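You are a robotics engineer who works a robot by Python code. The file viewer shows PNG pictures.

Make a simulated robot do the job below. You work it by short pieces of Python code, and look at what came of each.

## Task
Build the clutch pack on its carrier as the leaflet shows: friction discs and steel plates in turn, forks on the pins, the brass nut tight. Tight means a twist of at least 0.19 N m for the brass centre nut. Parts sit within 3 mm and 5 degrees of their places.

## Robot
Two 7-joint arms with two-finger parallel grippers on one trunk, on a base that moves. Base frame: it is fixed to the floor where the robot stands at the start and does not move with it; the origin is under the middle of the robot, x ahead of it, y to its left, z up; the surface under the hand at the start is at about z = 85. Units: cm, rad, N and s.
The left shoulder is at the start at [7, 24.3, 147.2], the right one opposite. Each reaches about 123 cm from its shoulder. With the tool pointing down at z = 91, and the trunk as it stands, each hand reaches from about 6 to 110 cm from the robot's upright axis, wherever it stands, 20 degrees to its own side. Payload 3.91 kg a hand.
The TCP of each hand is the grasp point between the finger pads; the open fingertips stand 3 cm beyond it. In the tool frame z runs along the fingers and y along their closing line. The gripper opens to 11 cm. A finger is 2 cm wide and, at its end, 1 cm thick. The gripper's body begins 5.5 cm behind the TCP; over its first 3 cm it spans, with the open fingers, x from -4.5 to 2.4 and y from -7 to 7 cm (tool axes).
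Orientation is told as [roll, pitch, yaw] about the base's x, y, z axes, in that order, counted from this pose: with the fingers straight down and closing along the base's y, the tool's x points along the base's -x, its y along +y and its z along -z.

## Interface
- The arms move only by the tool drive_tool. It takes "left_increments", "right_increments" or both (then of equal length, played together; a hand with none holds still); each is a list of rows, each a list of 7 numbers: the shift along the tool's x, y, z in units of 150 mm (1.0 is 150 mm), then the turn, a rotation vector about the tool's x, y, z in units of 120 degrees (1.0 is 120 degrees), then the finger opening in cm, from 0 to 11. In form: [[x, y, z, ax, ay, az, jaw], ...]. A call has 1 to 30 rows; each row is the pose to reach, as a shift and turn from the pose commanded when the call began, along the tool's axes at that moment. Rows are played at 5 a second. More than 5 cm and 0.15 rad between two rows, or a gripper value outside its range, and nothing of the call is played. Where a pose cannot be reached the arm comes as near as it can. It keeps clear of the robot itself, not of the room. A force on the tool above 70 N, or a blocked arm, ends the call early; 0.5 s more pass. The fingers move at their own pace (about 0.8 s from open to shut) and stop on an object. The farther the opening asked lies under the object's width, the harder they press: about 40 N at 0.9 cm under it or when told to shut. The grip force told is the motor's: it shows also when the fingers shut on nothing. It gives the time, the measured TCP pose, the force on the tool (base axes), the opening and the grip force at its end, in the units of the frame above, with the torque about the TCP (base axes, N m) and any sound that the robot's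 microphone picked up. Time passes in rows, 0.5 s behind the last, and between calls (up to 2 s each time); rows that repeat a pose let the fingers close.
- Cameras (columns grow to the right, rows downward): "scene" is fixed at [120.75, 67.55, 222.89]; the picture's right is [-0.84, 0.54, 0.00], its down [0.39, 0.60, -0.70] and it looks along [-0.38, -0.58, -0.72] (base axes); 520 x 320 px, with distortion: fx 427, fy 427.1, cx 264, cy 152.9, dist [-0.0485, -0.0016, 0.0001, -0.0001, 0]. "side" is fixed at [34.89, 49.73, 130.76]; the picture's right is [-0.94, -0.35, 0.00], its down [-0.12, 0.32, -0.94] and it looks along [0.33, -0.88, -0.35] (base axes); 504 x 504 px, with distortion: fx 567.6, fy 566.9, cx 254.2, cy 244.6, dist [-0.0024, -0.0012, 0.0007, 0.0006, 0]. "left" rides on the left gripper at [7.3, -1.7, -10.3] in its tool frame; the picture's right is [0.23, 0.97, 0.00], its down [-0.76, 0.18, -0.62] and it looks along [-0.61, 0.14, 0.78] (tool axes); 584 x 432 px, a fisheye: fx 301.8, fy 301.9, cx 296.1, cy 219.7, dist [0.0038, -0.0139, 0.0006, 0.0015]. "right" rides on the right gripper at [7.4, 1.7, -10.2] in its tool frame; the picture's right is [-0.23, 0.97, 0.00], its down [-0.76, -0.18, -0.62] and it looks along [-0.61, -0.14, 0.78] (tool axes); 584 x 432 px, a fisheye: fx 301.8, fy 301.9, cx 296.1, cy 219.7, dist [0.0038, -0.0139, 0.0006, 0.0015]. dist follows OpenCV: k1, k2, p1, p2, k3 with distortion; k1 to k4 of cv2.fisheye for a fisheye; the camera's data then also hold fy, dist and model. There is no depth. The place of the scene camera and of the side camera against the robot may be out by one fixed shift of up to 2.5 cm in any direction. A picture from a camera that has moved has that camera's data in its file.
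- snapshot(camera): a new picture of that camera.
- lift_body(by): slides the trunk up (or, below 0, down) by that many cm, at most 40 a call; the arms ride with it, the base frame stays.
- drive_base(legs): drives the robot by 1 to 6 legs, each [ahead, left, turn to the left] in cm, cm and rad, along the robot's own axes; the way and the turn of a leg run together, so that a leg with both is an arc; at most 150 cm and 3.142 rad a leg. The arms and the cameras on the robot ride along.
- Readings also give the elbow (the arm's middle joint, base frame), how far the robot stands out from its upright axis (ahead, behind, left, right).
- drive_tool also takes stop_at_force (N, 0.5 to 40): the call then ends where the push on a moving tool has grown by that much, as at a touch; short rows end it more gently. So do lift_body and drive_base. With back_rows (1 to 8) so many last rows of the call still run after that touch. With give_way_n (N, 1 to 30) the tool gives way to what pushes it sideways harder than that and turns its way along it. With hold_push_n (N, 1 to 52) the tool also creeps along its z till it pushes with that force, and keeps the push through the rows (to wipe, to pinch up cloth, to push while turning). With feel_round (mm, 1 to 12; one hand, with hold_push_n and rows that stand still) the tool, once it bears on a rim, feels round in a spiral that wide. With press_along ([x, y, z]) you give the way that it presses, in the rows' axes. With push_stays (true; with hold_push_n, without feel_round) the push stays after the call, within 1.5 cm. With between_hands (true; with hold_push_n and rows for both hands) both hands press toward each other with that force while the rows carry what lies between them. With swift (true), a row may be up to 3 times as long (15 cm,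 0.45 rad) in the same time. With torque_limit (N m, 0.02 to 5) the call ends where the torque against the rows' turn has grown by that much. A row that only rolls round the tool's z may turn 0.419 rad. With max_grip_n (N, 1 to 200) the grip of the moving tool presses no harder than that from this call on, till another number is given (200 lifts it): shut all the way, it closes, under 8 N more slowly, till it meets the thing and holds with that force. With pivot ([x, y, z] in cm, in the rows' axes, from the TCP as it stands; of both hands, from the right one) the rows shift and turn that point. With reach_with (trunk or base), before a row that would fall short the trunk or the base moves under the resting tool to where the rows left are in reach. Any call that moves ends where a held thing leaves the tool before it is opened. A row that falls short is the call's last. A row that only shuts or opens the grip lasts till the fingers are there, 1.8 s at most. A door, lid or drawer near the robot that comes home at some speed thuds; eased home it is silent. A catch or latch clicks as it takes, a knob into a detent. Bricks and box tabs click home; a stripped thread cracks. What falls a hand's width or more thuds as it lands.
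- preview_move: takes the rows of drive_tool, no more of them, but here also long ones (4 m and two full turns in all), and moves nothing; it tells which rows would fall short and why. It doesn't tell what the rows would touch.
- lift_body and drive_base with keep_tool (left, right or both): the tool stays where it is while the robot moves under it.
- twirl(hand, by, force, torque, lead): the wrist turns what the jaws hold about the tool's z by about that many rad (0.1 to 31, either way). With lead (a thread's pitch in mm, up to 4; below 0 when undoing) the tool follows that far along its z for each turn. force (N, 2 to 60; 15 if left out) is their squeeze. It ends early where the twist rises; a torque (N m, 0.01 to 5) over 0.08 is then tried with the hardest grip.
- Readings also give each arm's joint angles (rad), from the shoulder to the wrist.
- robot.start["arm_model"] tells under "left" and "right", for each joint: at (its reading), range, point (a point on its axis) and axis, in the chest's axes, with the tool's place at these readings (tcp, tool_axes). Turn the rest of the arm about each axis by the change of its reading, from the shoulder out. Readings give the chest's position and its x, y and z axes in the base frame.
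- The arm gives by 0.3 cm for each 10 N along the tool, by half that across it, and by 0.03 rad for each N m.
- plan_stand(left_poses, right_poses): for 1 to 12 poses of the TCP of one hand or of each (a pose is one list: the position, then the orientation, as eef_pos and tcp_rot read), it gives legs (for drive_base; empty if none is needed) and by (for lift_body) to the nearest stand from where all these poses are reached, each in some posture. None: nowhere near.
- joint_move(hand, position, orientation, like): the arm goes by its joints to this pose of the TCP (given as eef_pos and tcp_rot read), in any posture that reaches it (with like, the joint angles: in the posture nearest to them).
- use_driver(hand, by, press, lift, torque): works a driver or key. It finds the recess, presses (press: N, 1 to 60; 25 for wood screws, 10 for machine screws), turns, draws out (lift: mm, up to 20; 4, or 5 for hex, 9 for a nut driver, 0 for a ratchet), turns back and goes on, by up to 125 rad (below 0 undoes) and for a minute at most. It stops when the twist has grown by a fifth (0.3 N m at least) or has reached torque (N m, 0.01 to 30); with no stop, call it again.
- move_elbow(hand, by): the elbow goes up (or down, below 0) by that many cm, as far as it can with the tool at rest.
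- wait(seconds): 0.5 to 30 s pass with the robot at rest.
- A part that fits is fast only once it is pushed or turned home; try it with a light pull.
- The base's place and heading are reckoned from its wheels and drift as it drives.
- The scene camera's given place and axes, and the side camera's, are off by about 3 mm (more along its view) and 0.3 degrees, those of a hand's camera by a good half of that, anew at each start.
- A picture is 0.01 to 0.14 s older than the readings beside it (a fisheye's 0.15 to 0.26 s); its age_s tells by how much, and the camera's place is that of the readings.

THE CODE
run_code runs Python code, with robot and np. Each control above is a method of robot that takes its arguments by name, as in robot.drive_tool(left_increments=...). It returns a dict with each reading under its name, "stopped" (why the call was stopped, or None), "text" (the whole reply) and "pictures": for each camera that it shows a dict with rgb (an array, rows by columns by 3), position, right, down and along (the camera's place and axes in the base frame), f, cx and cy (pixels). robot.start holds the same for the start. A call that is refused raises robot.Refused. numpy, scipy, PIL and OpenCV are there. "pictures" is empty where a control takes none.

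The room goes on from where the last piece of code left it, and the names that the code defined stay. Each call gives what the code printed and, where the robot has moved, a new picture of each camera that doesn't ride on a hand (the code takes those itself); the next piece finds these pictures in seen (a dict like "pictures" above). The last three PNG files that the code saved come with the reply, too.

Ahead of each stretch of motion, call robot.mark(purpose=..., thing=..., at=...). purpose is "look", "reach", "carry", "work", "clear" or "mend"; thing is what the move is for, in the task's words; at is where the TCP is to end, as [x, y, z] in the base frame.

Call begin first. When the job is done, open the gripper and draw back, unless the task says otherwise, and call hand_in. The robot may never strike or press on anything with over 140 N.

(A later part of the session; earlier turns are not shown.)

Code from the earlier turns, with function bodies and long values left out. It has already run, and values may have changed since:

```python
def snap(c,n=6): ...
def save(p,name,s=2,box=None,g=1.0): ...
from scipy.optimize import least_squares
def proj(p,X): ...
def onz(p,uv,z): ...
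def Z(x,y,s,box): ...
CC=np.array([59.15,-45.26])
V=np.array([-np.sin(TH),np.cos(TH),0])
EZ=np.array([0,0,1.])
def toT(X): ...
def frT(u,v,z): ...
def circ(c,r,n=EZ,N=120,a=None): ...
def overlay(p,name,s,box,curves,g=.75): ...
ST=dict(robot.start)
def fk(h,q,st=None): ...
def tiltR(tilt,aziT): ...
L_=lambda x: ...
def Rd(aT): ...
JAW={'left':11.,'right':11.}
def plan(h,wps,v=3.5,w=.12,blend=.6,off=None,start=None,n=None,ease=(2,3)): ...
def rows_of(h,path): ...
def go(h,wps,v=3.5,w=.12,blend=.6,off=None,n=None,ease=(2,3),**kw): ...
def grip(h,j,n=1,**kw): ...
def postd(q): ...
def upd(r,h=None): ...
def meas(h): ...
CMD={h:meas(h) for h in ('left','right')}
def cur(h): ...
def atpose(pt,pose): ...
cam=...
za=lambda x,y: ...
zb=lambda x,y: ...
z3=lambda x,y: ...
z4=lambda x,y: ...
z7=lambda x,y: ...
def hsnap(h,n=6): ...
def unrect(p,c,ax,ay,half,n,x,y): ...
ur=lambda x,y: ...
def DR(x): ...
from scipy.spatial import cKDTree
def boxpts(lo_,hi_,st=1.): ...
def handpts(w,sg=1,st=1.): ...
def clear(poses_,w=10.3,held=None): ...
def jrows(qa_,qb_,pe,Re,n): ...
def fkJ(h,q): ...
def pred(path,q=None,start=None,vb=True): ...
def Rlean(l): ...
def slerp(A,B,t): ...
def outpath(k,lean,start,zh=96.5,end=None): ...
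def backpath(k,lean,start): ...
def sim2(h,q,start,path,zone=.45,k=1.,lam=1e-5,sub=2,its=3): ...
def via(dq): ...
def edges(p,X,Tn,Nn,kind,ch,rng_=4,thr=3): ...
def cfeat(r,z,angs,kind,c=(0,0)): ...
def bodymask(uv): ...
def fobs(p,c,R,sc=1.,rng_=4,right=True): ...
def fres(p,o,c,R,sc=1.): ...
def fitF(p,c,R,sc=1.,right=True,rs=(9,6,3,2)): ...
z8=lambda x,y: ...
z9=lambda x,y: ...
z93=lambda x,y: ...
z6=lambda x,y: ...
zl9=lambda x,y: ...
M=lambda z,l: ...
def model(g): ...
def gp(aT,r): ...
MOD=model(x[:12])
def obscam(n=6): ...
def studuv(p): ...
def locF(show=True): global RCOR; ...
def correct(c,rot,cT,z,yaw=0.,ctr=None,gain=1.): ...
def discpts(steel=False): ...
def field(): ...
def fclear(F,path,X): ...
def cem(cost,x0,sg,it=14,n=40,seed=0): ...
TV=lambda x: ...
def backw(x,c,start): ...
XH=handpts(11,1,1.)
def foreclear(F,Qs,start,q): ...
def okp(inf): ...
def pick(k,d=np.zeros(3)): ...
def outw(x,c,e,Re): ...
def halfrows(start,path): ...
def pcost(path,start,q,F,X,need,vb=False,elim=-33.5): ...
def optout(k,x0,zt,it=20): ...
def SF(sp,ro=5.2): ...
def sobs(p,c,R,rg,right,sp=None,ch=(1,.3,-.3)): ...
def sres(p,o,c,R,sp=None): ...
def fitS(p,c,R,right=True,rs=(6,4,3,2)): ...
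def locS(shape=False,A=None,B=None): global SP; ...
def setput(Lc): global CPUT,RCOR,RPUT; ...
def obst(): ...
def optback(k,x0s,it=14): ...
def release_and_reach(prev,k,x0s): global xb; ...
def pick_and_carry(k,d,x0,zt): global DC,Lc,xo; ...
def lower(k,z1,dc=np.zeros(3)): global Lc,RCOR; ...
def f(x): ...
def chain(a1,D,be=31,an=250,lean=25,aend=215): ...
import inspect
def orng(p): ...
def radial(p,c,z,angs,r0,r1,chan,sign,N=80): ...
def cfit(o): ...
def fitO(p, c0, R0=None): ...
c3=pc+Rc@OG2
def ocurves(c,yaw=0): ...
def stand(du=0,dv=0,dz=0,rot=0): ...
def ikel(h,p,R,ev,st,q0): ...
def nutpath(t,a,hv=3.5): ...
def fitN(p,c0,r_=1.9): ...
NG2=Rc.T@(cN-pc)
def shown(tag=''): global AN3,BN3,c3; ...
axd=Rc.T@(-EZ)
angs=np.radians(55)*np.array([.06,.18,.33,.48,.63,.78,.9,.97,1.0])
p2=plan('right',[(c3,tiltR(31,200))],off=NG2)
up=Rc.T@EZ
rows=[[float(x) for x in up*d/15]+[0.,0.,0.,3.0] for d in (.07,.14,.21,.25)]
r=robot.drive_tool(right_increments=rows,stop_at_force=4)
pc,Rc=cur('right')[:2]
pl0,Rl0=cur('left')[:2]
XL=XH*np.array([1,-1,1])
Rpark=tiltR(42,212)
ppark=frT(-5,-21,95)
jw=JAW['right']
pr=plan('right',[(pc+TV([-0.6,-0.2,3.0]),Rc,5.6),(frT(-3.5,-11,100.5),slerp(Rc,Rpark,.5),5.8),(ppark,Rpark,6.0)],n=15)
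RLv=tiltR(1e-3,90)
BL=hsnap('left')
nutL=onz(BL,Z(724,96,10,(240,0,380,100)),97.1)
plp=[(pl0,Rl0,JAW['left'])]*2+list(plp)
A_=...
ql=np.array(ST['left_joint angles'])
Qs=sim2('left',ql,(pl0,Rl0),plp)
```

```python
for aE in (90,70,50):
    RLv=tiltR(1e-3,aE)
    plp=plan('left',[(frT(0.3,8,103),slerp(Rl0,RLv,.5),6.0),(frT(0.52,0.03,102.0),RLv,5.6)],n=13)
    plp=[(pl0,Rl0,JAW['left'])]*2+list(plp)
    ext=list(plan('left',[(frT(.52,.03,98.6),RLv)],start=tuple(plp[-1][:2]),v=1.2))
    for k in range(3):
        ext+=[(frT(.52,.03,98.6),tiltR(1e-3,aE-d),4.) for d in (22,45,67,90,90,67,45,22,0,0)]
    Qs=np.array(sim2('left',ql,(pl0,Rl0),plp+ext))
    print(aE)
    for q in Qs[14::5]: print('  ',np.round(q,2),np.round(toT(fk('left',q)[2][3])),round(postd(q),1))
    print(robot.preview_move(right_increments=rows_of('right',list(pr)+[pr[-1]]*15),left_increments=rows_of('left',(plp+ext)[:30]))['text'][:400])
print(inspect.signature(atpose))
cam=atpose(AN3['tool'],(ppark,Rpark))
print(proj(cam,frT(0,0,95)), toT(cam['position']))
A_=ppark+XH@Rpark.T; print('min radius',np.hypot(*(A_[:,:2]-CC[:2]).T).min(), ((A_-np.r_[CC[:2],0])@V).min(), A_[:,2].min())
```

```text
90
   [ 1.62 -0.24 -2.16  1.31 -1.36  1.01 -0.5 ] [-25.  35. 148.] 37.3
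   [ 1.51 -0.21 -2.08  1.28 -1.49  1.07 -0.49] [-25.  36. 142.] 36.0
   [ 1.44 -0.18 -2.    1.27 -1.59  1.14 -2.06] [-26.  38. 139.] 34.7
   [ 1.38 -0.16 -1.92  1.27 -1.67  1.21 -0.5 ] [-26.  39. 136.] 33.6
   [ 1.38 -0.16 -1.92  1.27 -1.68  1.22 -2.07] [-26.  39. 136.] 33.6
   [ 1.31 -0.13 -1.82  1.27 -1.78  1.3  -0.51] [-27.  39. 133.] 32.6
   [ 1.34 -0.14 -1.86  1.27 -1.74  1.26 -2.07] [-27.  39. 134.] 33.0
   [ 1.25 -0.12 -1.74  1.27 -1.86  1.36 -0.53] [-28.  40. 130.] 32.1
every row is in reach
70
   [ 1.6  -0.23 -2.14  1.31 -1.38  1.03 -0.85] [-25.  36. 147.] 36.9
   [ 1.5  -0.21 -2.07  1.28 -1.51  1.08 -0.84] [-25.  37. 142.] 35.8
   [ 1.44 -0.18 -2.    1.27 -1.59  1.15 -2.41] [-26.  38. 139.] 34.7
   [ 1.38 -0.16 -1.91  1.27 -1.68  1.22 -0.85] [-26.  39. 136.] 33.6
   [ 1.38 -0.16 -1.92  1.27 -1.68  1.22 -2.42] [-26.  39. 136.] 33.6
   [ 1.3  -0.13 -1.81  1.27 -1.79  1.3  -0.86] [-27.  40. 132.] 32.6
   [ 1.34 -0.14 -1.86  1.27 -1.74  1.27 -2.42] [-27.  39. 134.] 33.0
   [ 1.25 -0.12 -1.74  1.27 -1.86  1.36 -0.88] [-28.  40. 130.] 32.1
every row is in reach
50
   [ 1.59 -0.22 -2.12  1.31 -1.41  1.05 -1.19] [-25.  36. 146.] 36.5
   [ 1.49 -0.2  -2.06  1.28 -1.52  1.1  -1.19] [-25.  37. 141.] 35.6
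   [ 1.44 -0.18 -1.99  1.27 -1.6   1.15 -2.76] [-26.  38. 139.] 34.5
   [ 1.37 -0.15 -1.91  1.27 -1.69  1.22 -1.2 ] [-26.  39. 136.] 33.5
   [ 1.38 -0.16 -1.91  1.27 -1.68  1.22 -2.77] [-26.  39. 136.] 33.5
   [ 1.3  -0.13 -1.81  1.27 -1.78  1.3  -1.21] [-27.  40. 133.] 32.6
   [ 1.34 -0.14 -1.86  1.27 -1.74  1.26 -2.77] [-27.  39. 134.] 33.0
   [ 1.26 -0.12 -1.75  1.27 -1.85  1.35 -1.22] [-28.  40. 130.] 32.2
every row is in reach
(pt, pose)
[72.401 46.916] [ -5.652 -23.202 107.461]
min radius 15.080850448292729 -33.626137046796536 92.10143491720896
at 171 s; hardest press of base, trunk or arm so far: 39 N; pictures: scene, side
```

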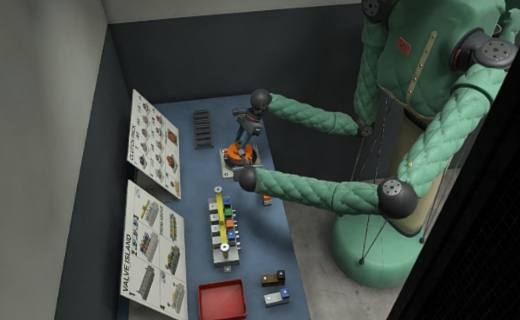

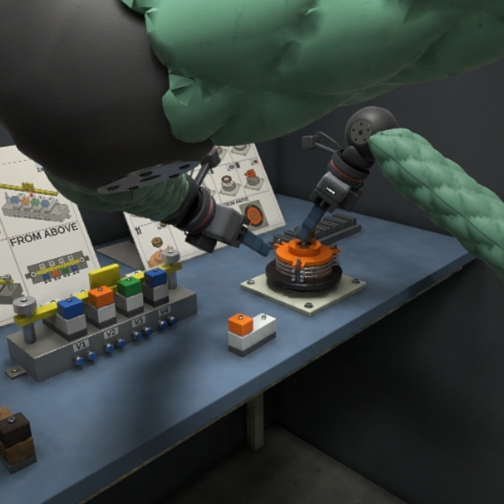

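```python
Rpark=tiltR(50,220); ppark=frT(-6,-21,95)
RLv=tiltR(1e-3,90)
def mkboth():
    pc,Rc=cur('right')[:2]
    pr=plan('right',[(pc+TV([-0.2,-0.25,3.2]),Rc,5.8),(frT(-3.5,-11,100.5),slerp(Rc,Rpark,.5),5.8),(ppark,Rpark,6.0)],n=15)
    plp=plan('left',[(frT(0.3,8,103),slerp(Rl0,RLv,.5),6.0),(frT(0.52,0.03,102.0),RLv,5.6)],n=13)
    return pr,[(pl0,Rl0,JAW['left'])]*2+list(plp)
pr,plp=mkboth()
Qs=np.array(sim2('right',np.array(ST['right_joint angles']),(pc,Rc),pr)); ev=min(toT(fk('right',q)[2][3])[1] for q in Qs); print('elbow',ev)
cam=atpose(AN3['tool'],(ppark,Rpark)); print(proj(cam,frT(0,0,95)))
A_=ppark+XH@Rpark.T; print('min radius',np.hypot(*(A_[:,:2]-CC[:2]).T).min(), ((A_-np.r_[CC[:2],0])@V).min(), A_[:,2].min())
for x in pr[:6]: print(toT(x[0]))
t=robot.preview_move(right_increments=rows_of('right',pr),left_increments=rows_of('left',plp))['text']; print(t[:200])
if ev>-31 and t.startswith('every'):
    robot.mark(purpose='clear',thing='brass nut',at=L_(ppark))
    r=grip('right',5.8)
    pr,plp=mkboth()
    robot.mark(purpose='reach',thing='brass nut',at=L_(plp[-1][0]-3.4*EZ))
    r=robot.drive_tool(right_increments=rows_of('right',pr),left_increments=rows_of('left',plp))
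    upd(r,'right'); upd(r,'left')
    for h,pp in (('right',pr),('left',plp)):
        CMD[h]=meas(h) if r['stopped'] else (pp[-1][0],pp[-1][1]); JAW[h]=float(pp[-1][2])
    BL=hsnap('left'); AR=hsnap('right')
    nl=frT(.52,.03,97.1)
    overlay(BL,'a.png',5,(160,20,430,260),[circ(nl,1.9),circ(nl,.6),circ(nl-3.07*EZ,3.0),circ(nl-4.48*EZ,5.2)])
    save(AR,'b.png',2,None,.8)
```

```text
elbow -23.35618965377125
[121.059  22.959]
min radius 16.063977091960396 -36.57048243506824 92.3055927278214
[-0.748 -0.606 98.989]
[ -0.885  -0.965 100.031]
[ -1.189  -1.984 100.999]
[ -1.618  -3.606 101.219]
[ -2.106  -5.513 101.086]
[ -2.604  -7.475 100.867]
every row is in reach
t 172.4 right stop: None | pos [58.37, -45.54, 98.49] T [-0.6  -0.57 98.49] rot [-0.002, 0.536, -3.137] F [0.5, 0.6, -1.0] M [-0.04, -0.01, 0.01] w 5.85 g 0.1 
   q [0.063, -0.161, 0.312, 2.08, 0.012, -1.574, 2.787] elT [-56.  -6.  94.] swivel 168 
   extra {'left_mean force': [0.05, 0.03, 0.18], 'right_mean force': [-0.44, 0.04, -0.35]}
t 176.6 right stop: None | pos [45.35, -62.16, 95.09] T [ -5.95 -20.99  95.09] rot [0.003, 0.875, -2.855] F [-0.6, 0.8, -0.4] M [0.04, 0.03, 0.01] w 5.85 g 0.0 
   q [-0.185, -0.005, 0.663, 2.086, 0.784, -1.344, 2.286] elT [-65. -20.  93.] swivel -172 
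t 176.6 left stop: None | pos [59.49, -45.53, 102.02] T [  0.42  -0.11 102.02] rot [-0.002, -0.003, 1.165] F [0.3, -0.9, 0.0] M [0.01, 0.03, -0.01] w 5.57 g 0.1 
   q [1.62, -0.232, -2.159, 1.318, -1.361, 1.004, -0.497] elT [-25.  35. 148.] swivel 59 post 37.6
at 177 s; hardest press of base, trunk or arm so far: 39 N; pictures: scene, side, a.png, b.png
```

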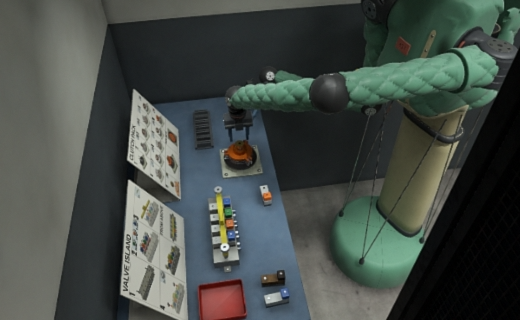

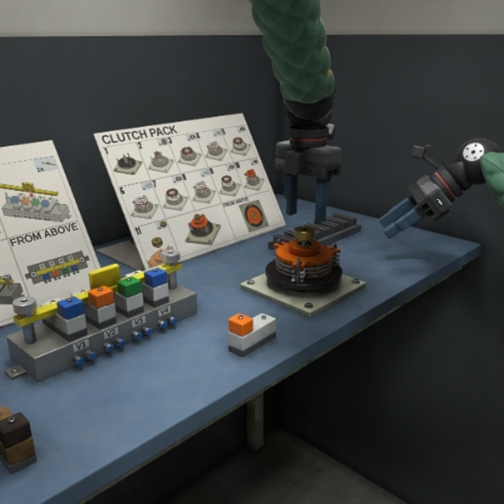

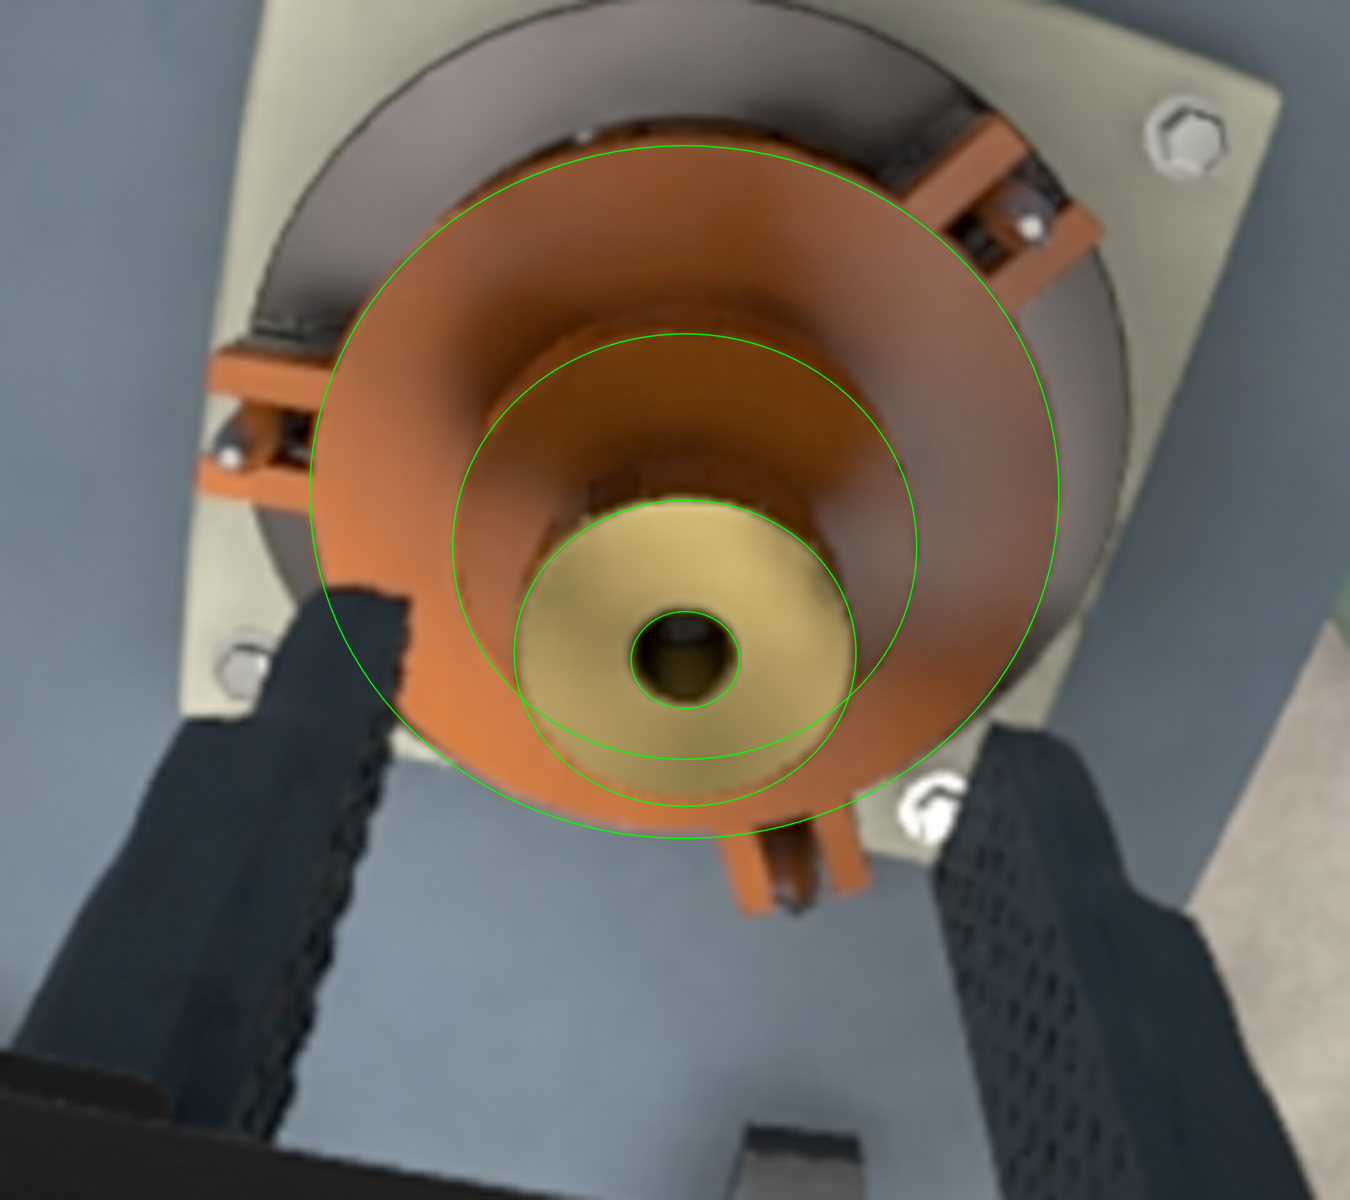

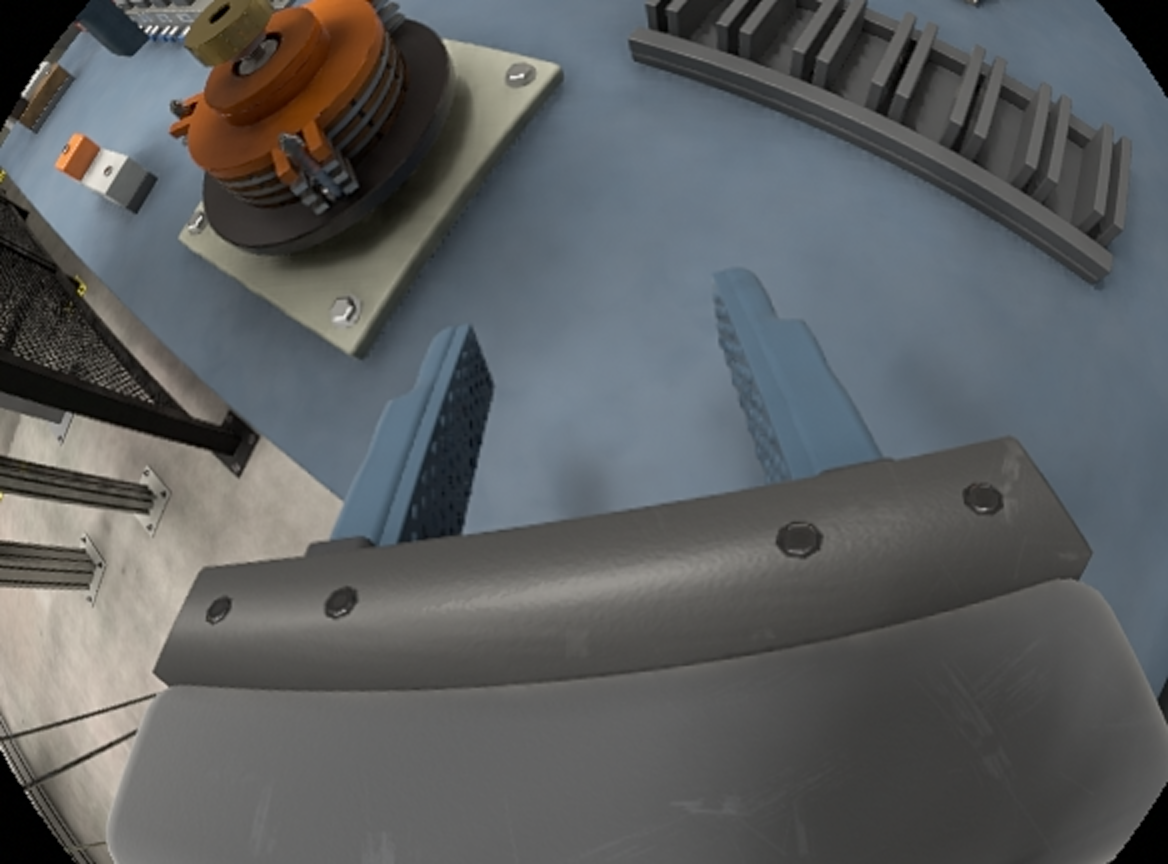

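```python
bL=(160,20,430,260)
obs_=[(MOD['p0'],Z(230,457,5,bL)),(MOD['p240'],Z(1031,226,5,bL)),(MOD['p120'],Z(793,893,5,bL))]
def f(x):
    return np.concatenate([np.ravel(proj(BL,np.ravel(X)+x[:3]))-uv for X,uv in obs_]+[np.ravel(proj(BL,frT(0,0,x[3])+x[:3]))-Z(684,654,5,bL)])
s=least_squares(f,[.5,0,0,97.1]); dL=s.x[:3]; print(toT(frT(0,0,0)+dL),s.x[3],s.fun)
print(toT(onz(BL,Z(684,654,5,bL),97.1+dL[2])))
SD=snap('side',12)
save(SD,'c.png',14,(265,205,345,295),0.7)
save(AR,'b.png',8,(60,0,240,135),.6)
save(SD,'a.png',7,(90,105,295,275),1.2)
```

```text
[ 0.534  0.007 -0.134] 97.12548579230777 [ 0.691 -0.318 -1.463 -0.828  1.071  1.382 -0.013  0.   ]
[ 0.53   0.019 96.966]
at 177 s; hardest press of base, trunk or arm so far: 39 N; pictures: c.png, b.png, a.png
```

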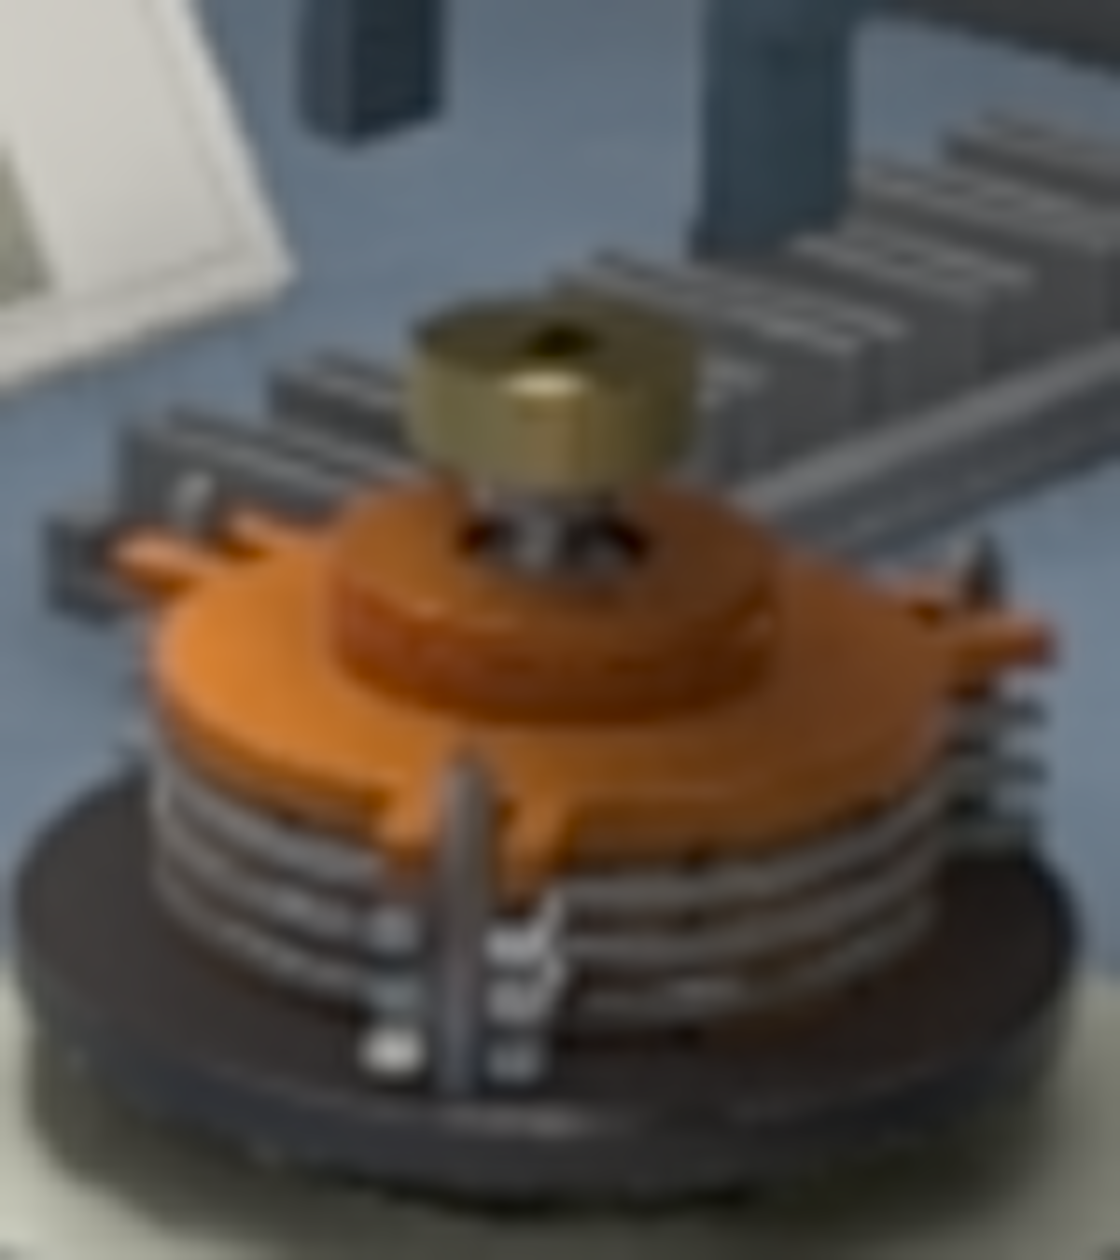

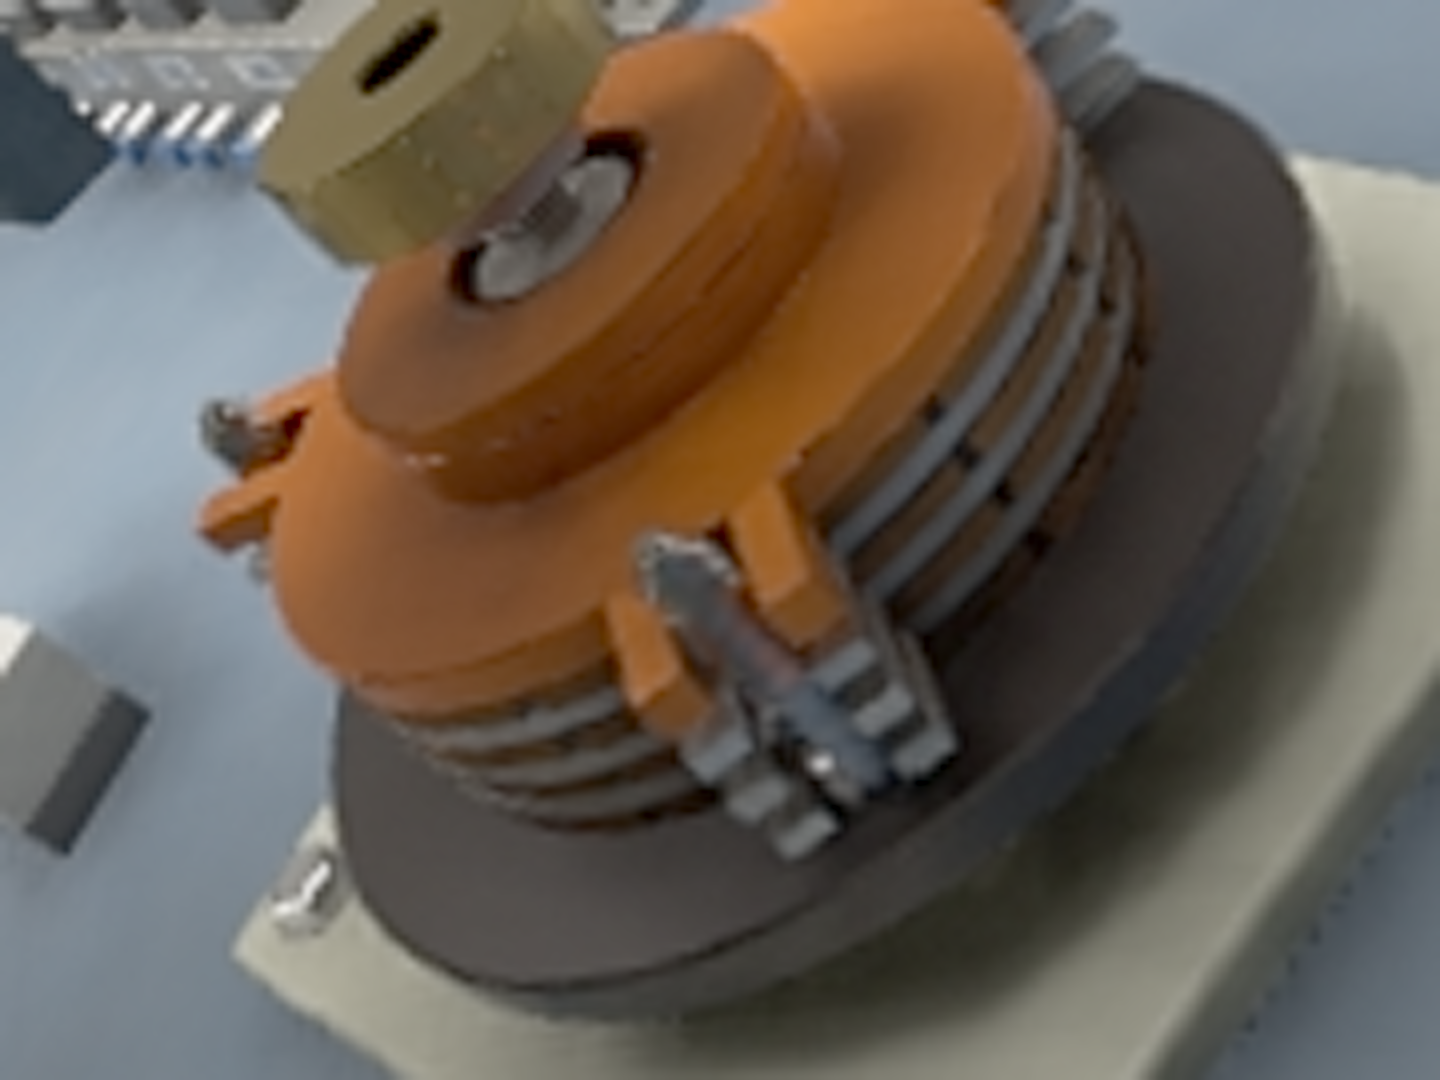

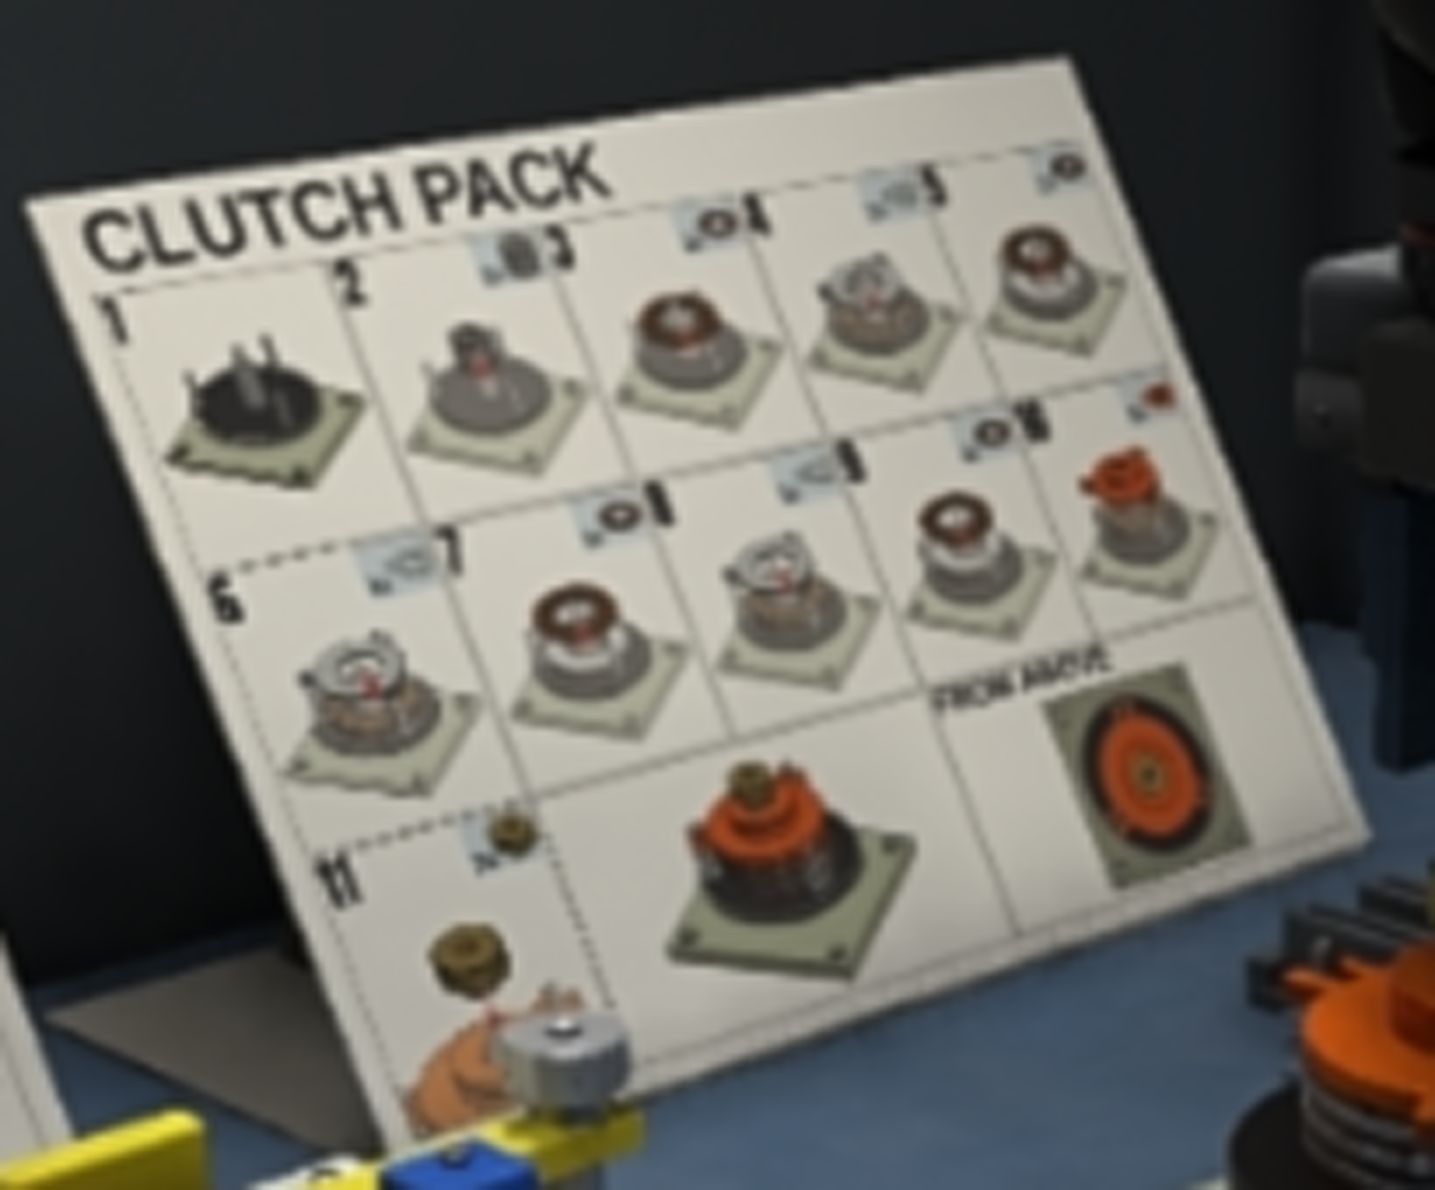

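```python
r=go('left',[(frT(.53,.01,98.45),RLv,4.7)],v=1.2,stop_at_force=4)
BL2=hsnap('left'); AR2=hsnap('right')
nl=frT(.53,.01,96.99)
overlay(BL2,'a.png',5,bL,[circ(nl,1.9),circ(nl,.6),circ(nl-3.09*EZ,3.0),circ(nl-4.5*EZ,5.2)])
save(AR2,'b.png',8,(60,0,240,135),.6)
save(snap('side'),'c.png',14,(265,205,345,295),0.7)
print([l for l in r['text'].split('\n') if 'allow' in l])
```

```text
t 178.6 left stop: None | pos [59.58, -45.52, 98.43] T [ 0.5  -0.07 98.43] rot [-0.001, -0.004, 1.164] F [-1.0, -1.1, -0.3] M [0.03, -0.02, -0.03] w 4.88 g 0.1 
   q [1.518, -0.216, -2.11, 1.272, -1.466, 1.049, -0.497] elT [-25.  36. 143.] swivel 66 post 36.8
   meas-cmd [-0.03 -0.08 -0.02] [ 0.003 -0.003  0.002]
["left joints allow a turn about the tool's z of: [2.443, -3.491]"]
at 179 s; hardest press of base, trunk or arm so far: 39 N; pictures: scene, side, a.png, b.png, c.png
```

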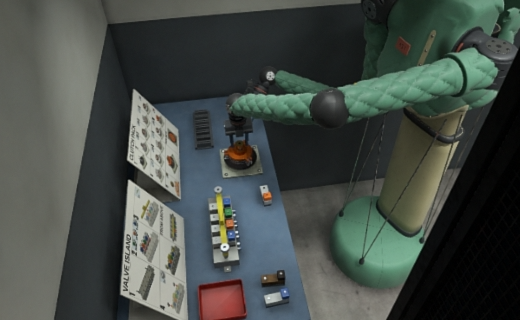

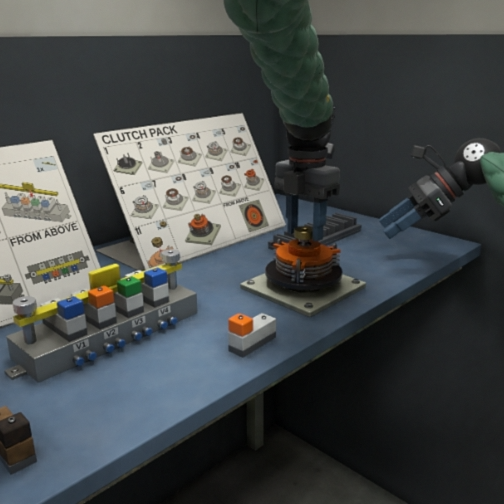

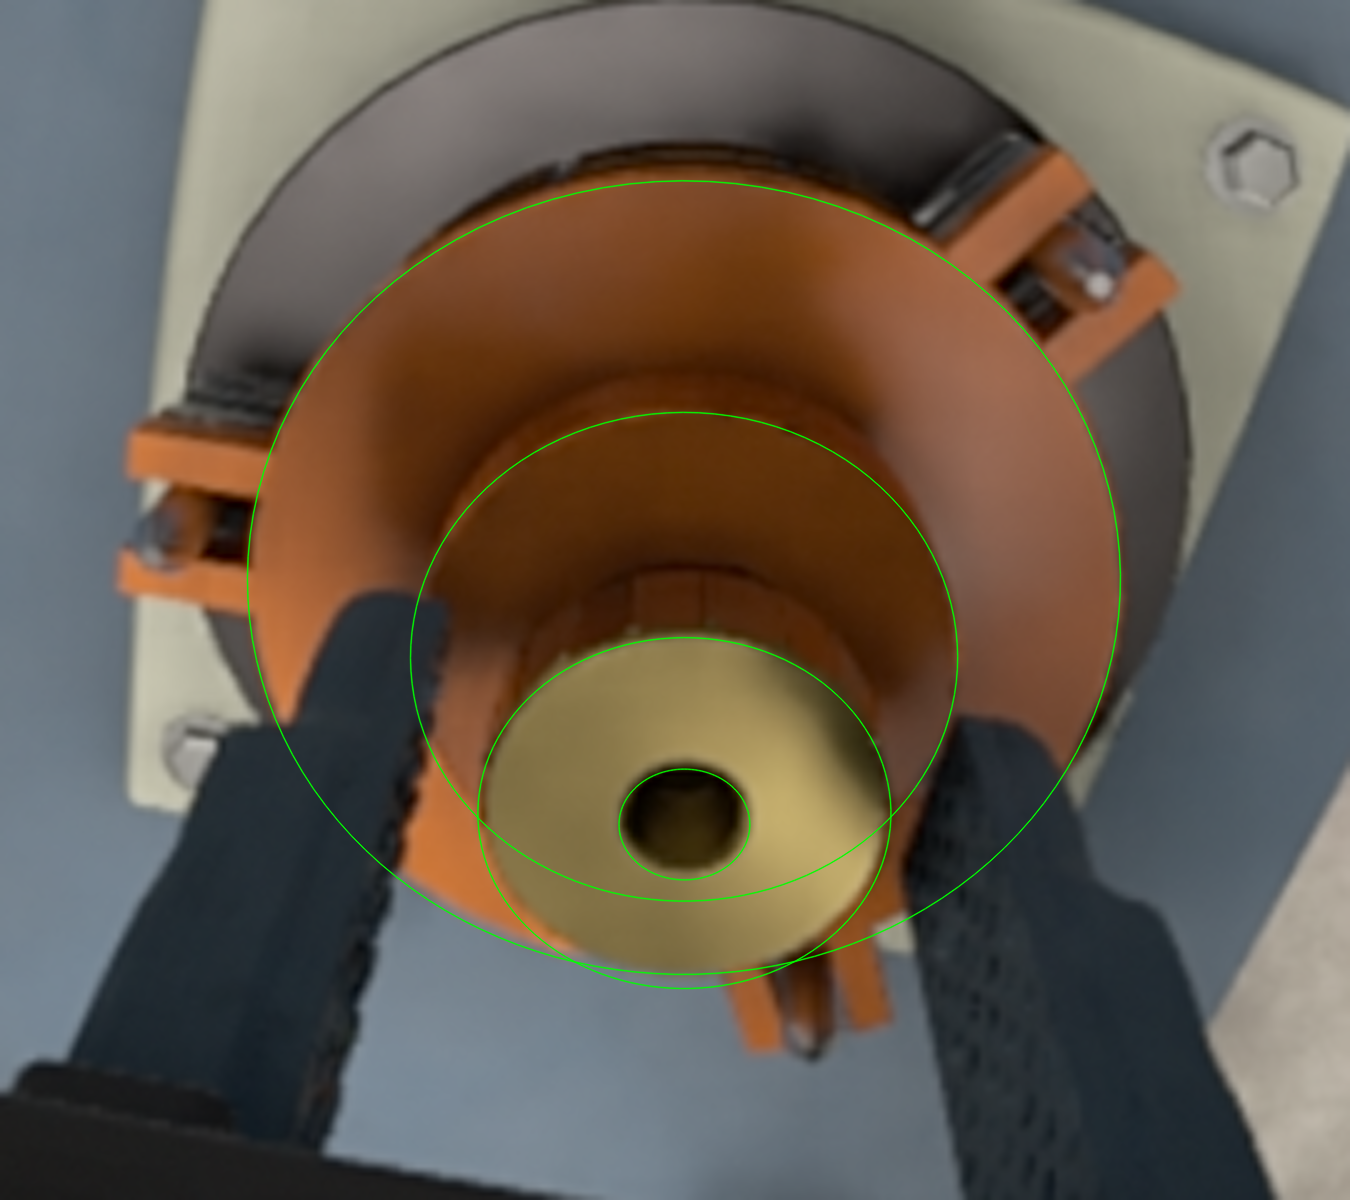

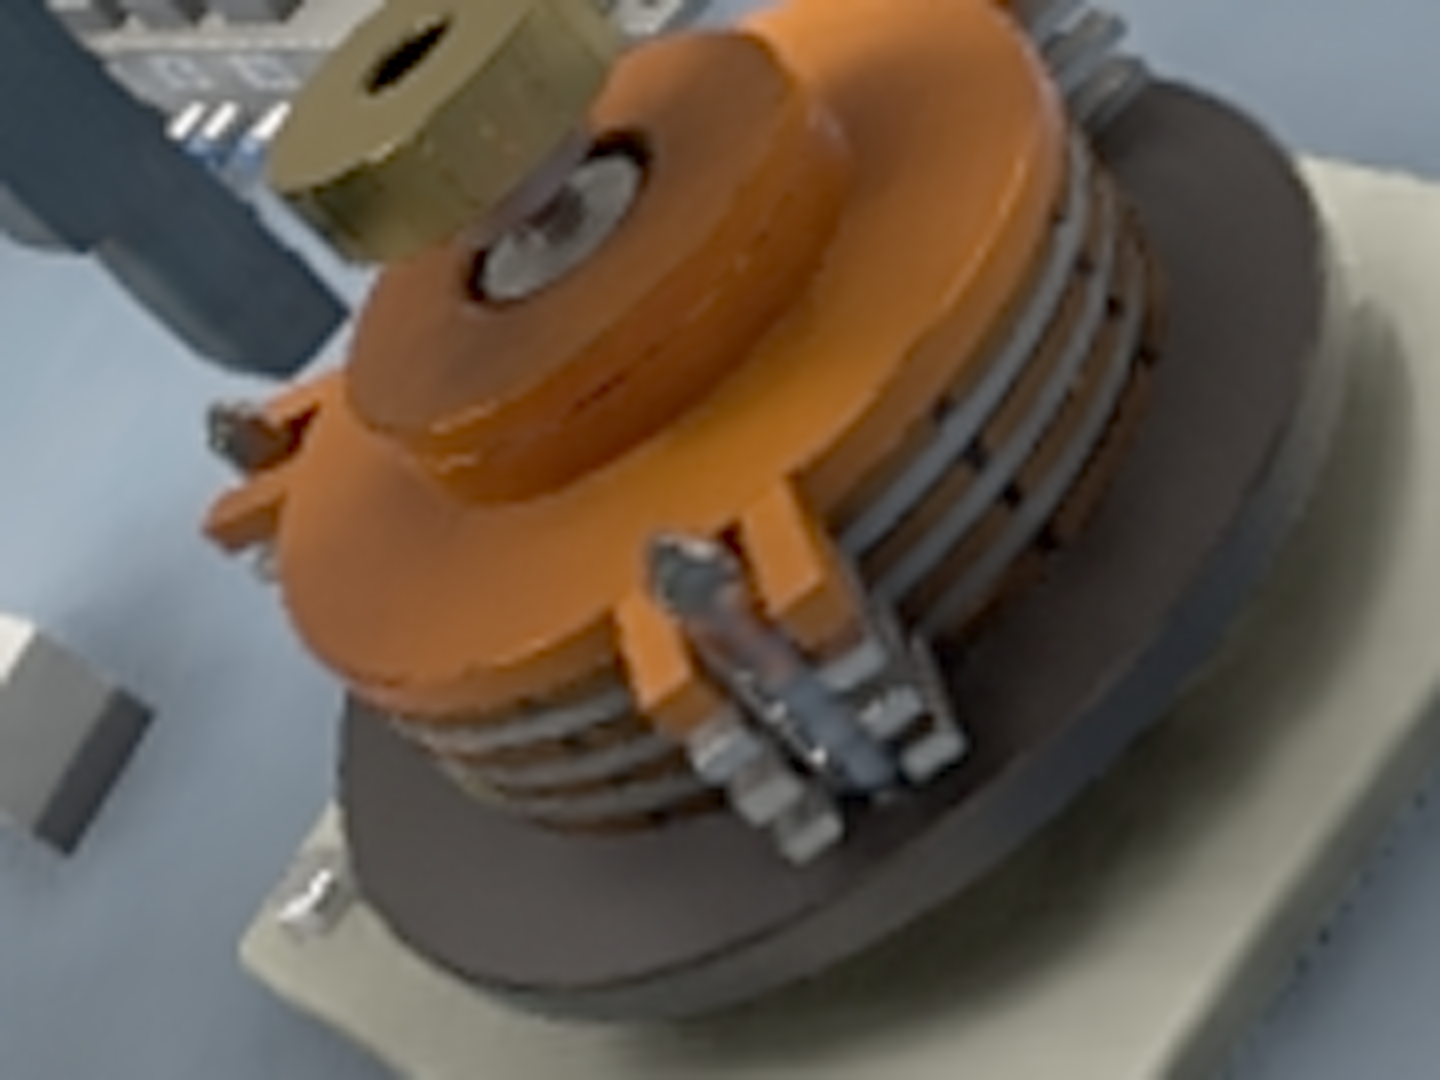

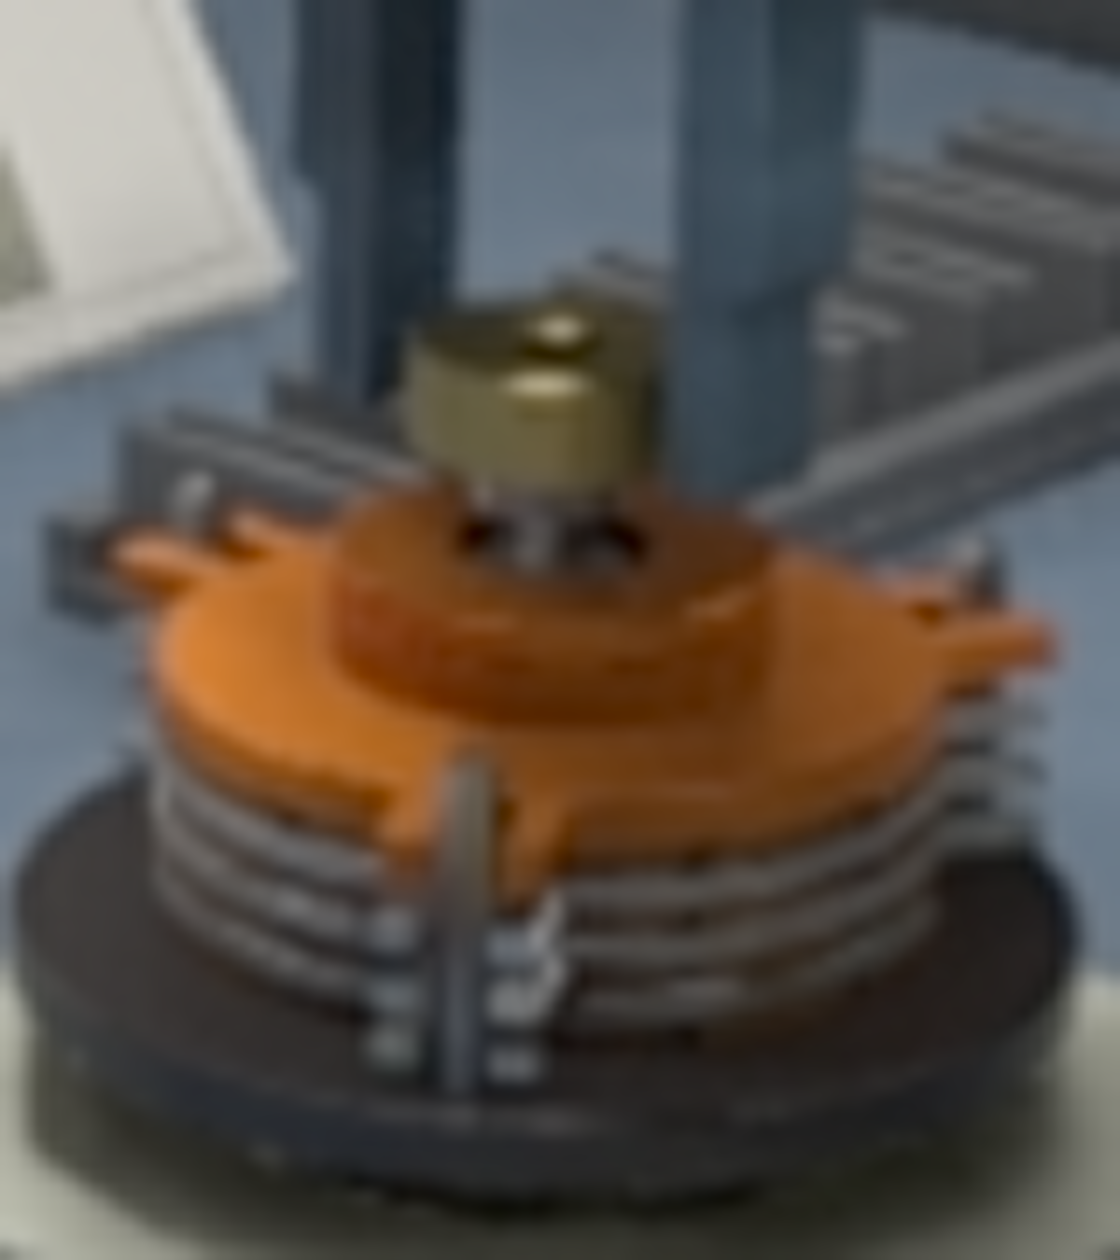

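```python
robot.mark(purpose='work',thing='brass nut',at=L_(frT(.53,.01,97.7)))
r=robot.twirl(hand='left',by=12.5,force=15,torque=0.35,lead=2.5)
upd(r,'left'); CMD['left']=meas('left'); JAW['left']=r['left_width']
print(r['text'][-900:])
def shows():
    global BL3,AR3,SD3
    BL3=hsnap('left'); AR3=hsnap('right'); SD3=snap('side',12)
    overlay(BL3,'a.png',5,bL,[circ(nl,1.9),circ(nl,.6),circ(nl-3.09*EZ,3.0),circ(nl-4.5*EZ,5.2)])
    save(AR3,'b.png',8,(60,0,240,135),.6)
    save(SD3,'c.png',14,(265,205,345,295),0.7)
shows()
```

```text
t 218.4 left stop: None | pos [59.59, -45.59, 98.24] T [ 0.53 -0.13 98.24] rot [-0.01, -0.019, 1.222] F [0.5, -1.2, -0.2] M [0.0, 0.02, -0.01] w 5.75 g 0.1 
   q [1.377, -0.155, -1.92, 1.271, -1.691, 1.22, -0.433] elT [-26.  39. 136.] swivel 81 post 34.0
   extra {'left_mean force': [-0.86, 0.94, 0.13], 'right_mean force': [-0.62, -0.24, -0.06], 'fingers rolled': 12.497, 'strokes': 6}
 force: [-0.86, 0.94, 0.13]
left_wrist_torque: [0.0, 0.02, -0.01]
left_width: 5.75
left_grip_force: 0.1
left_joint angles: [1.377, -0.155, -1.92, 1.271, -1.691, 1.22, -0.433]
left_elbow: [50.69, 0.56, 135.58]
right_eef_pos: [45.34, -62.15, 95.07]
right_tcp_rot: [0.003, 0.875, -2.855]
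right_contact_force: [-0.1, -0.5, -1.0]
right_mean force: [-0.62, -0.24, -0.06]
right_wrist_torque: [0.04, 0.05, 0.02]
right_width: 5.85
right_grip_force: 0.1
right_joint angles: [-0.185, -0.005, 0.663, 2.086, 0.784, -1.344, 2.285]
right_elbow: [-8.15, -37.65, 93.27]
trunk travel left (down, up): [-91.6, 2.4]
robot x, y, heading: [-8.19, -11.28, -0.004]
stands out: [73.8, 27.0, 31.5, 61.5]
chest position: [-7.09, -12.23, 147.1]
chest axes: [[1.0, -0.0018, -0.0072], [0.0018, 1.0, 0.0036], [0.0072, -0.0036, 1.0]]
hardest press of base, trunk or arm so far: 39 N
stops so far: 2
fingers rolled: 12.497
strokes: 6
at 218 s; hardest press of base, trunk or arm so far: 39 N; pictures: scene, side, a.png, b.png, c.png
```

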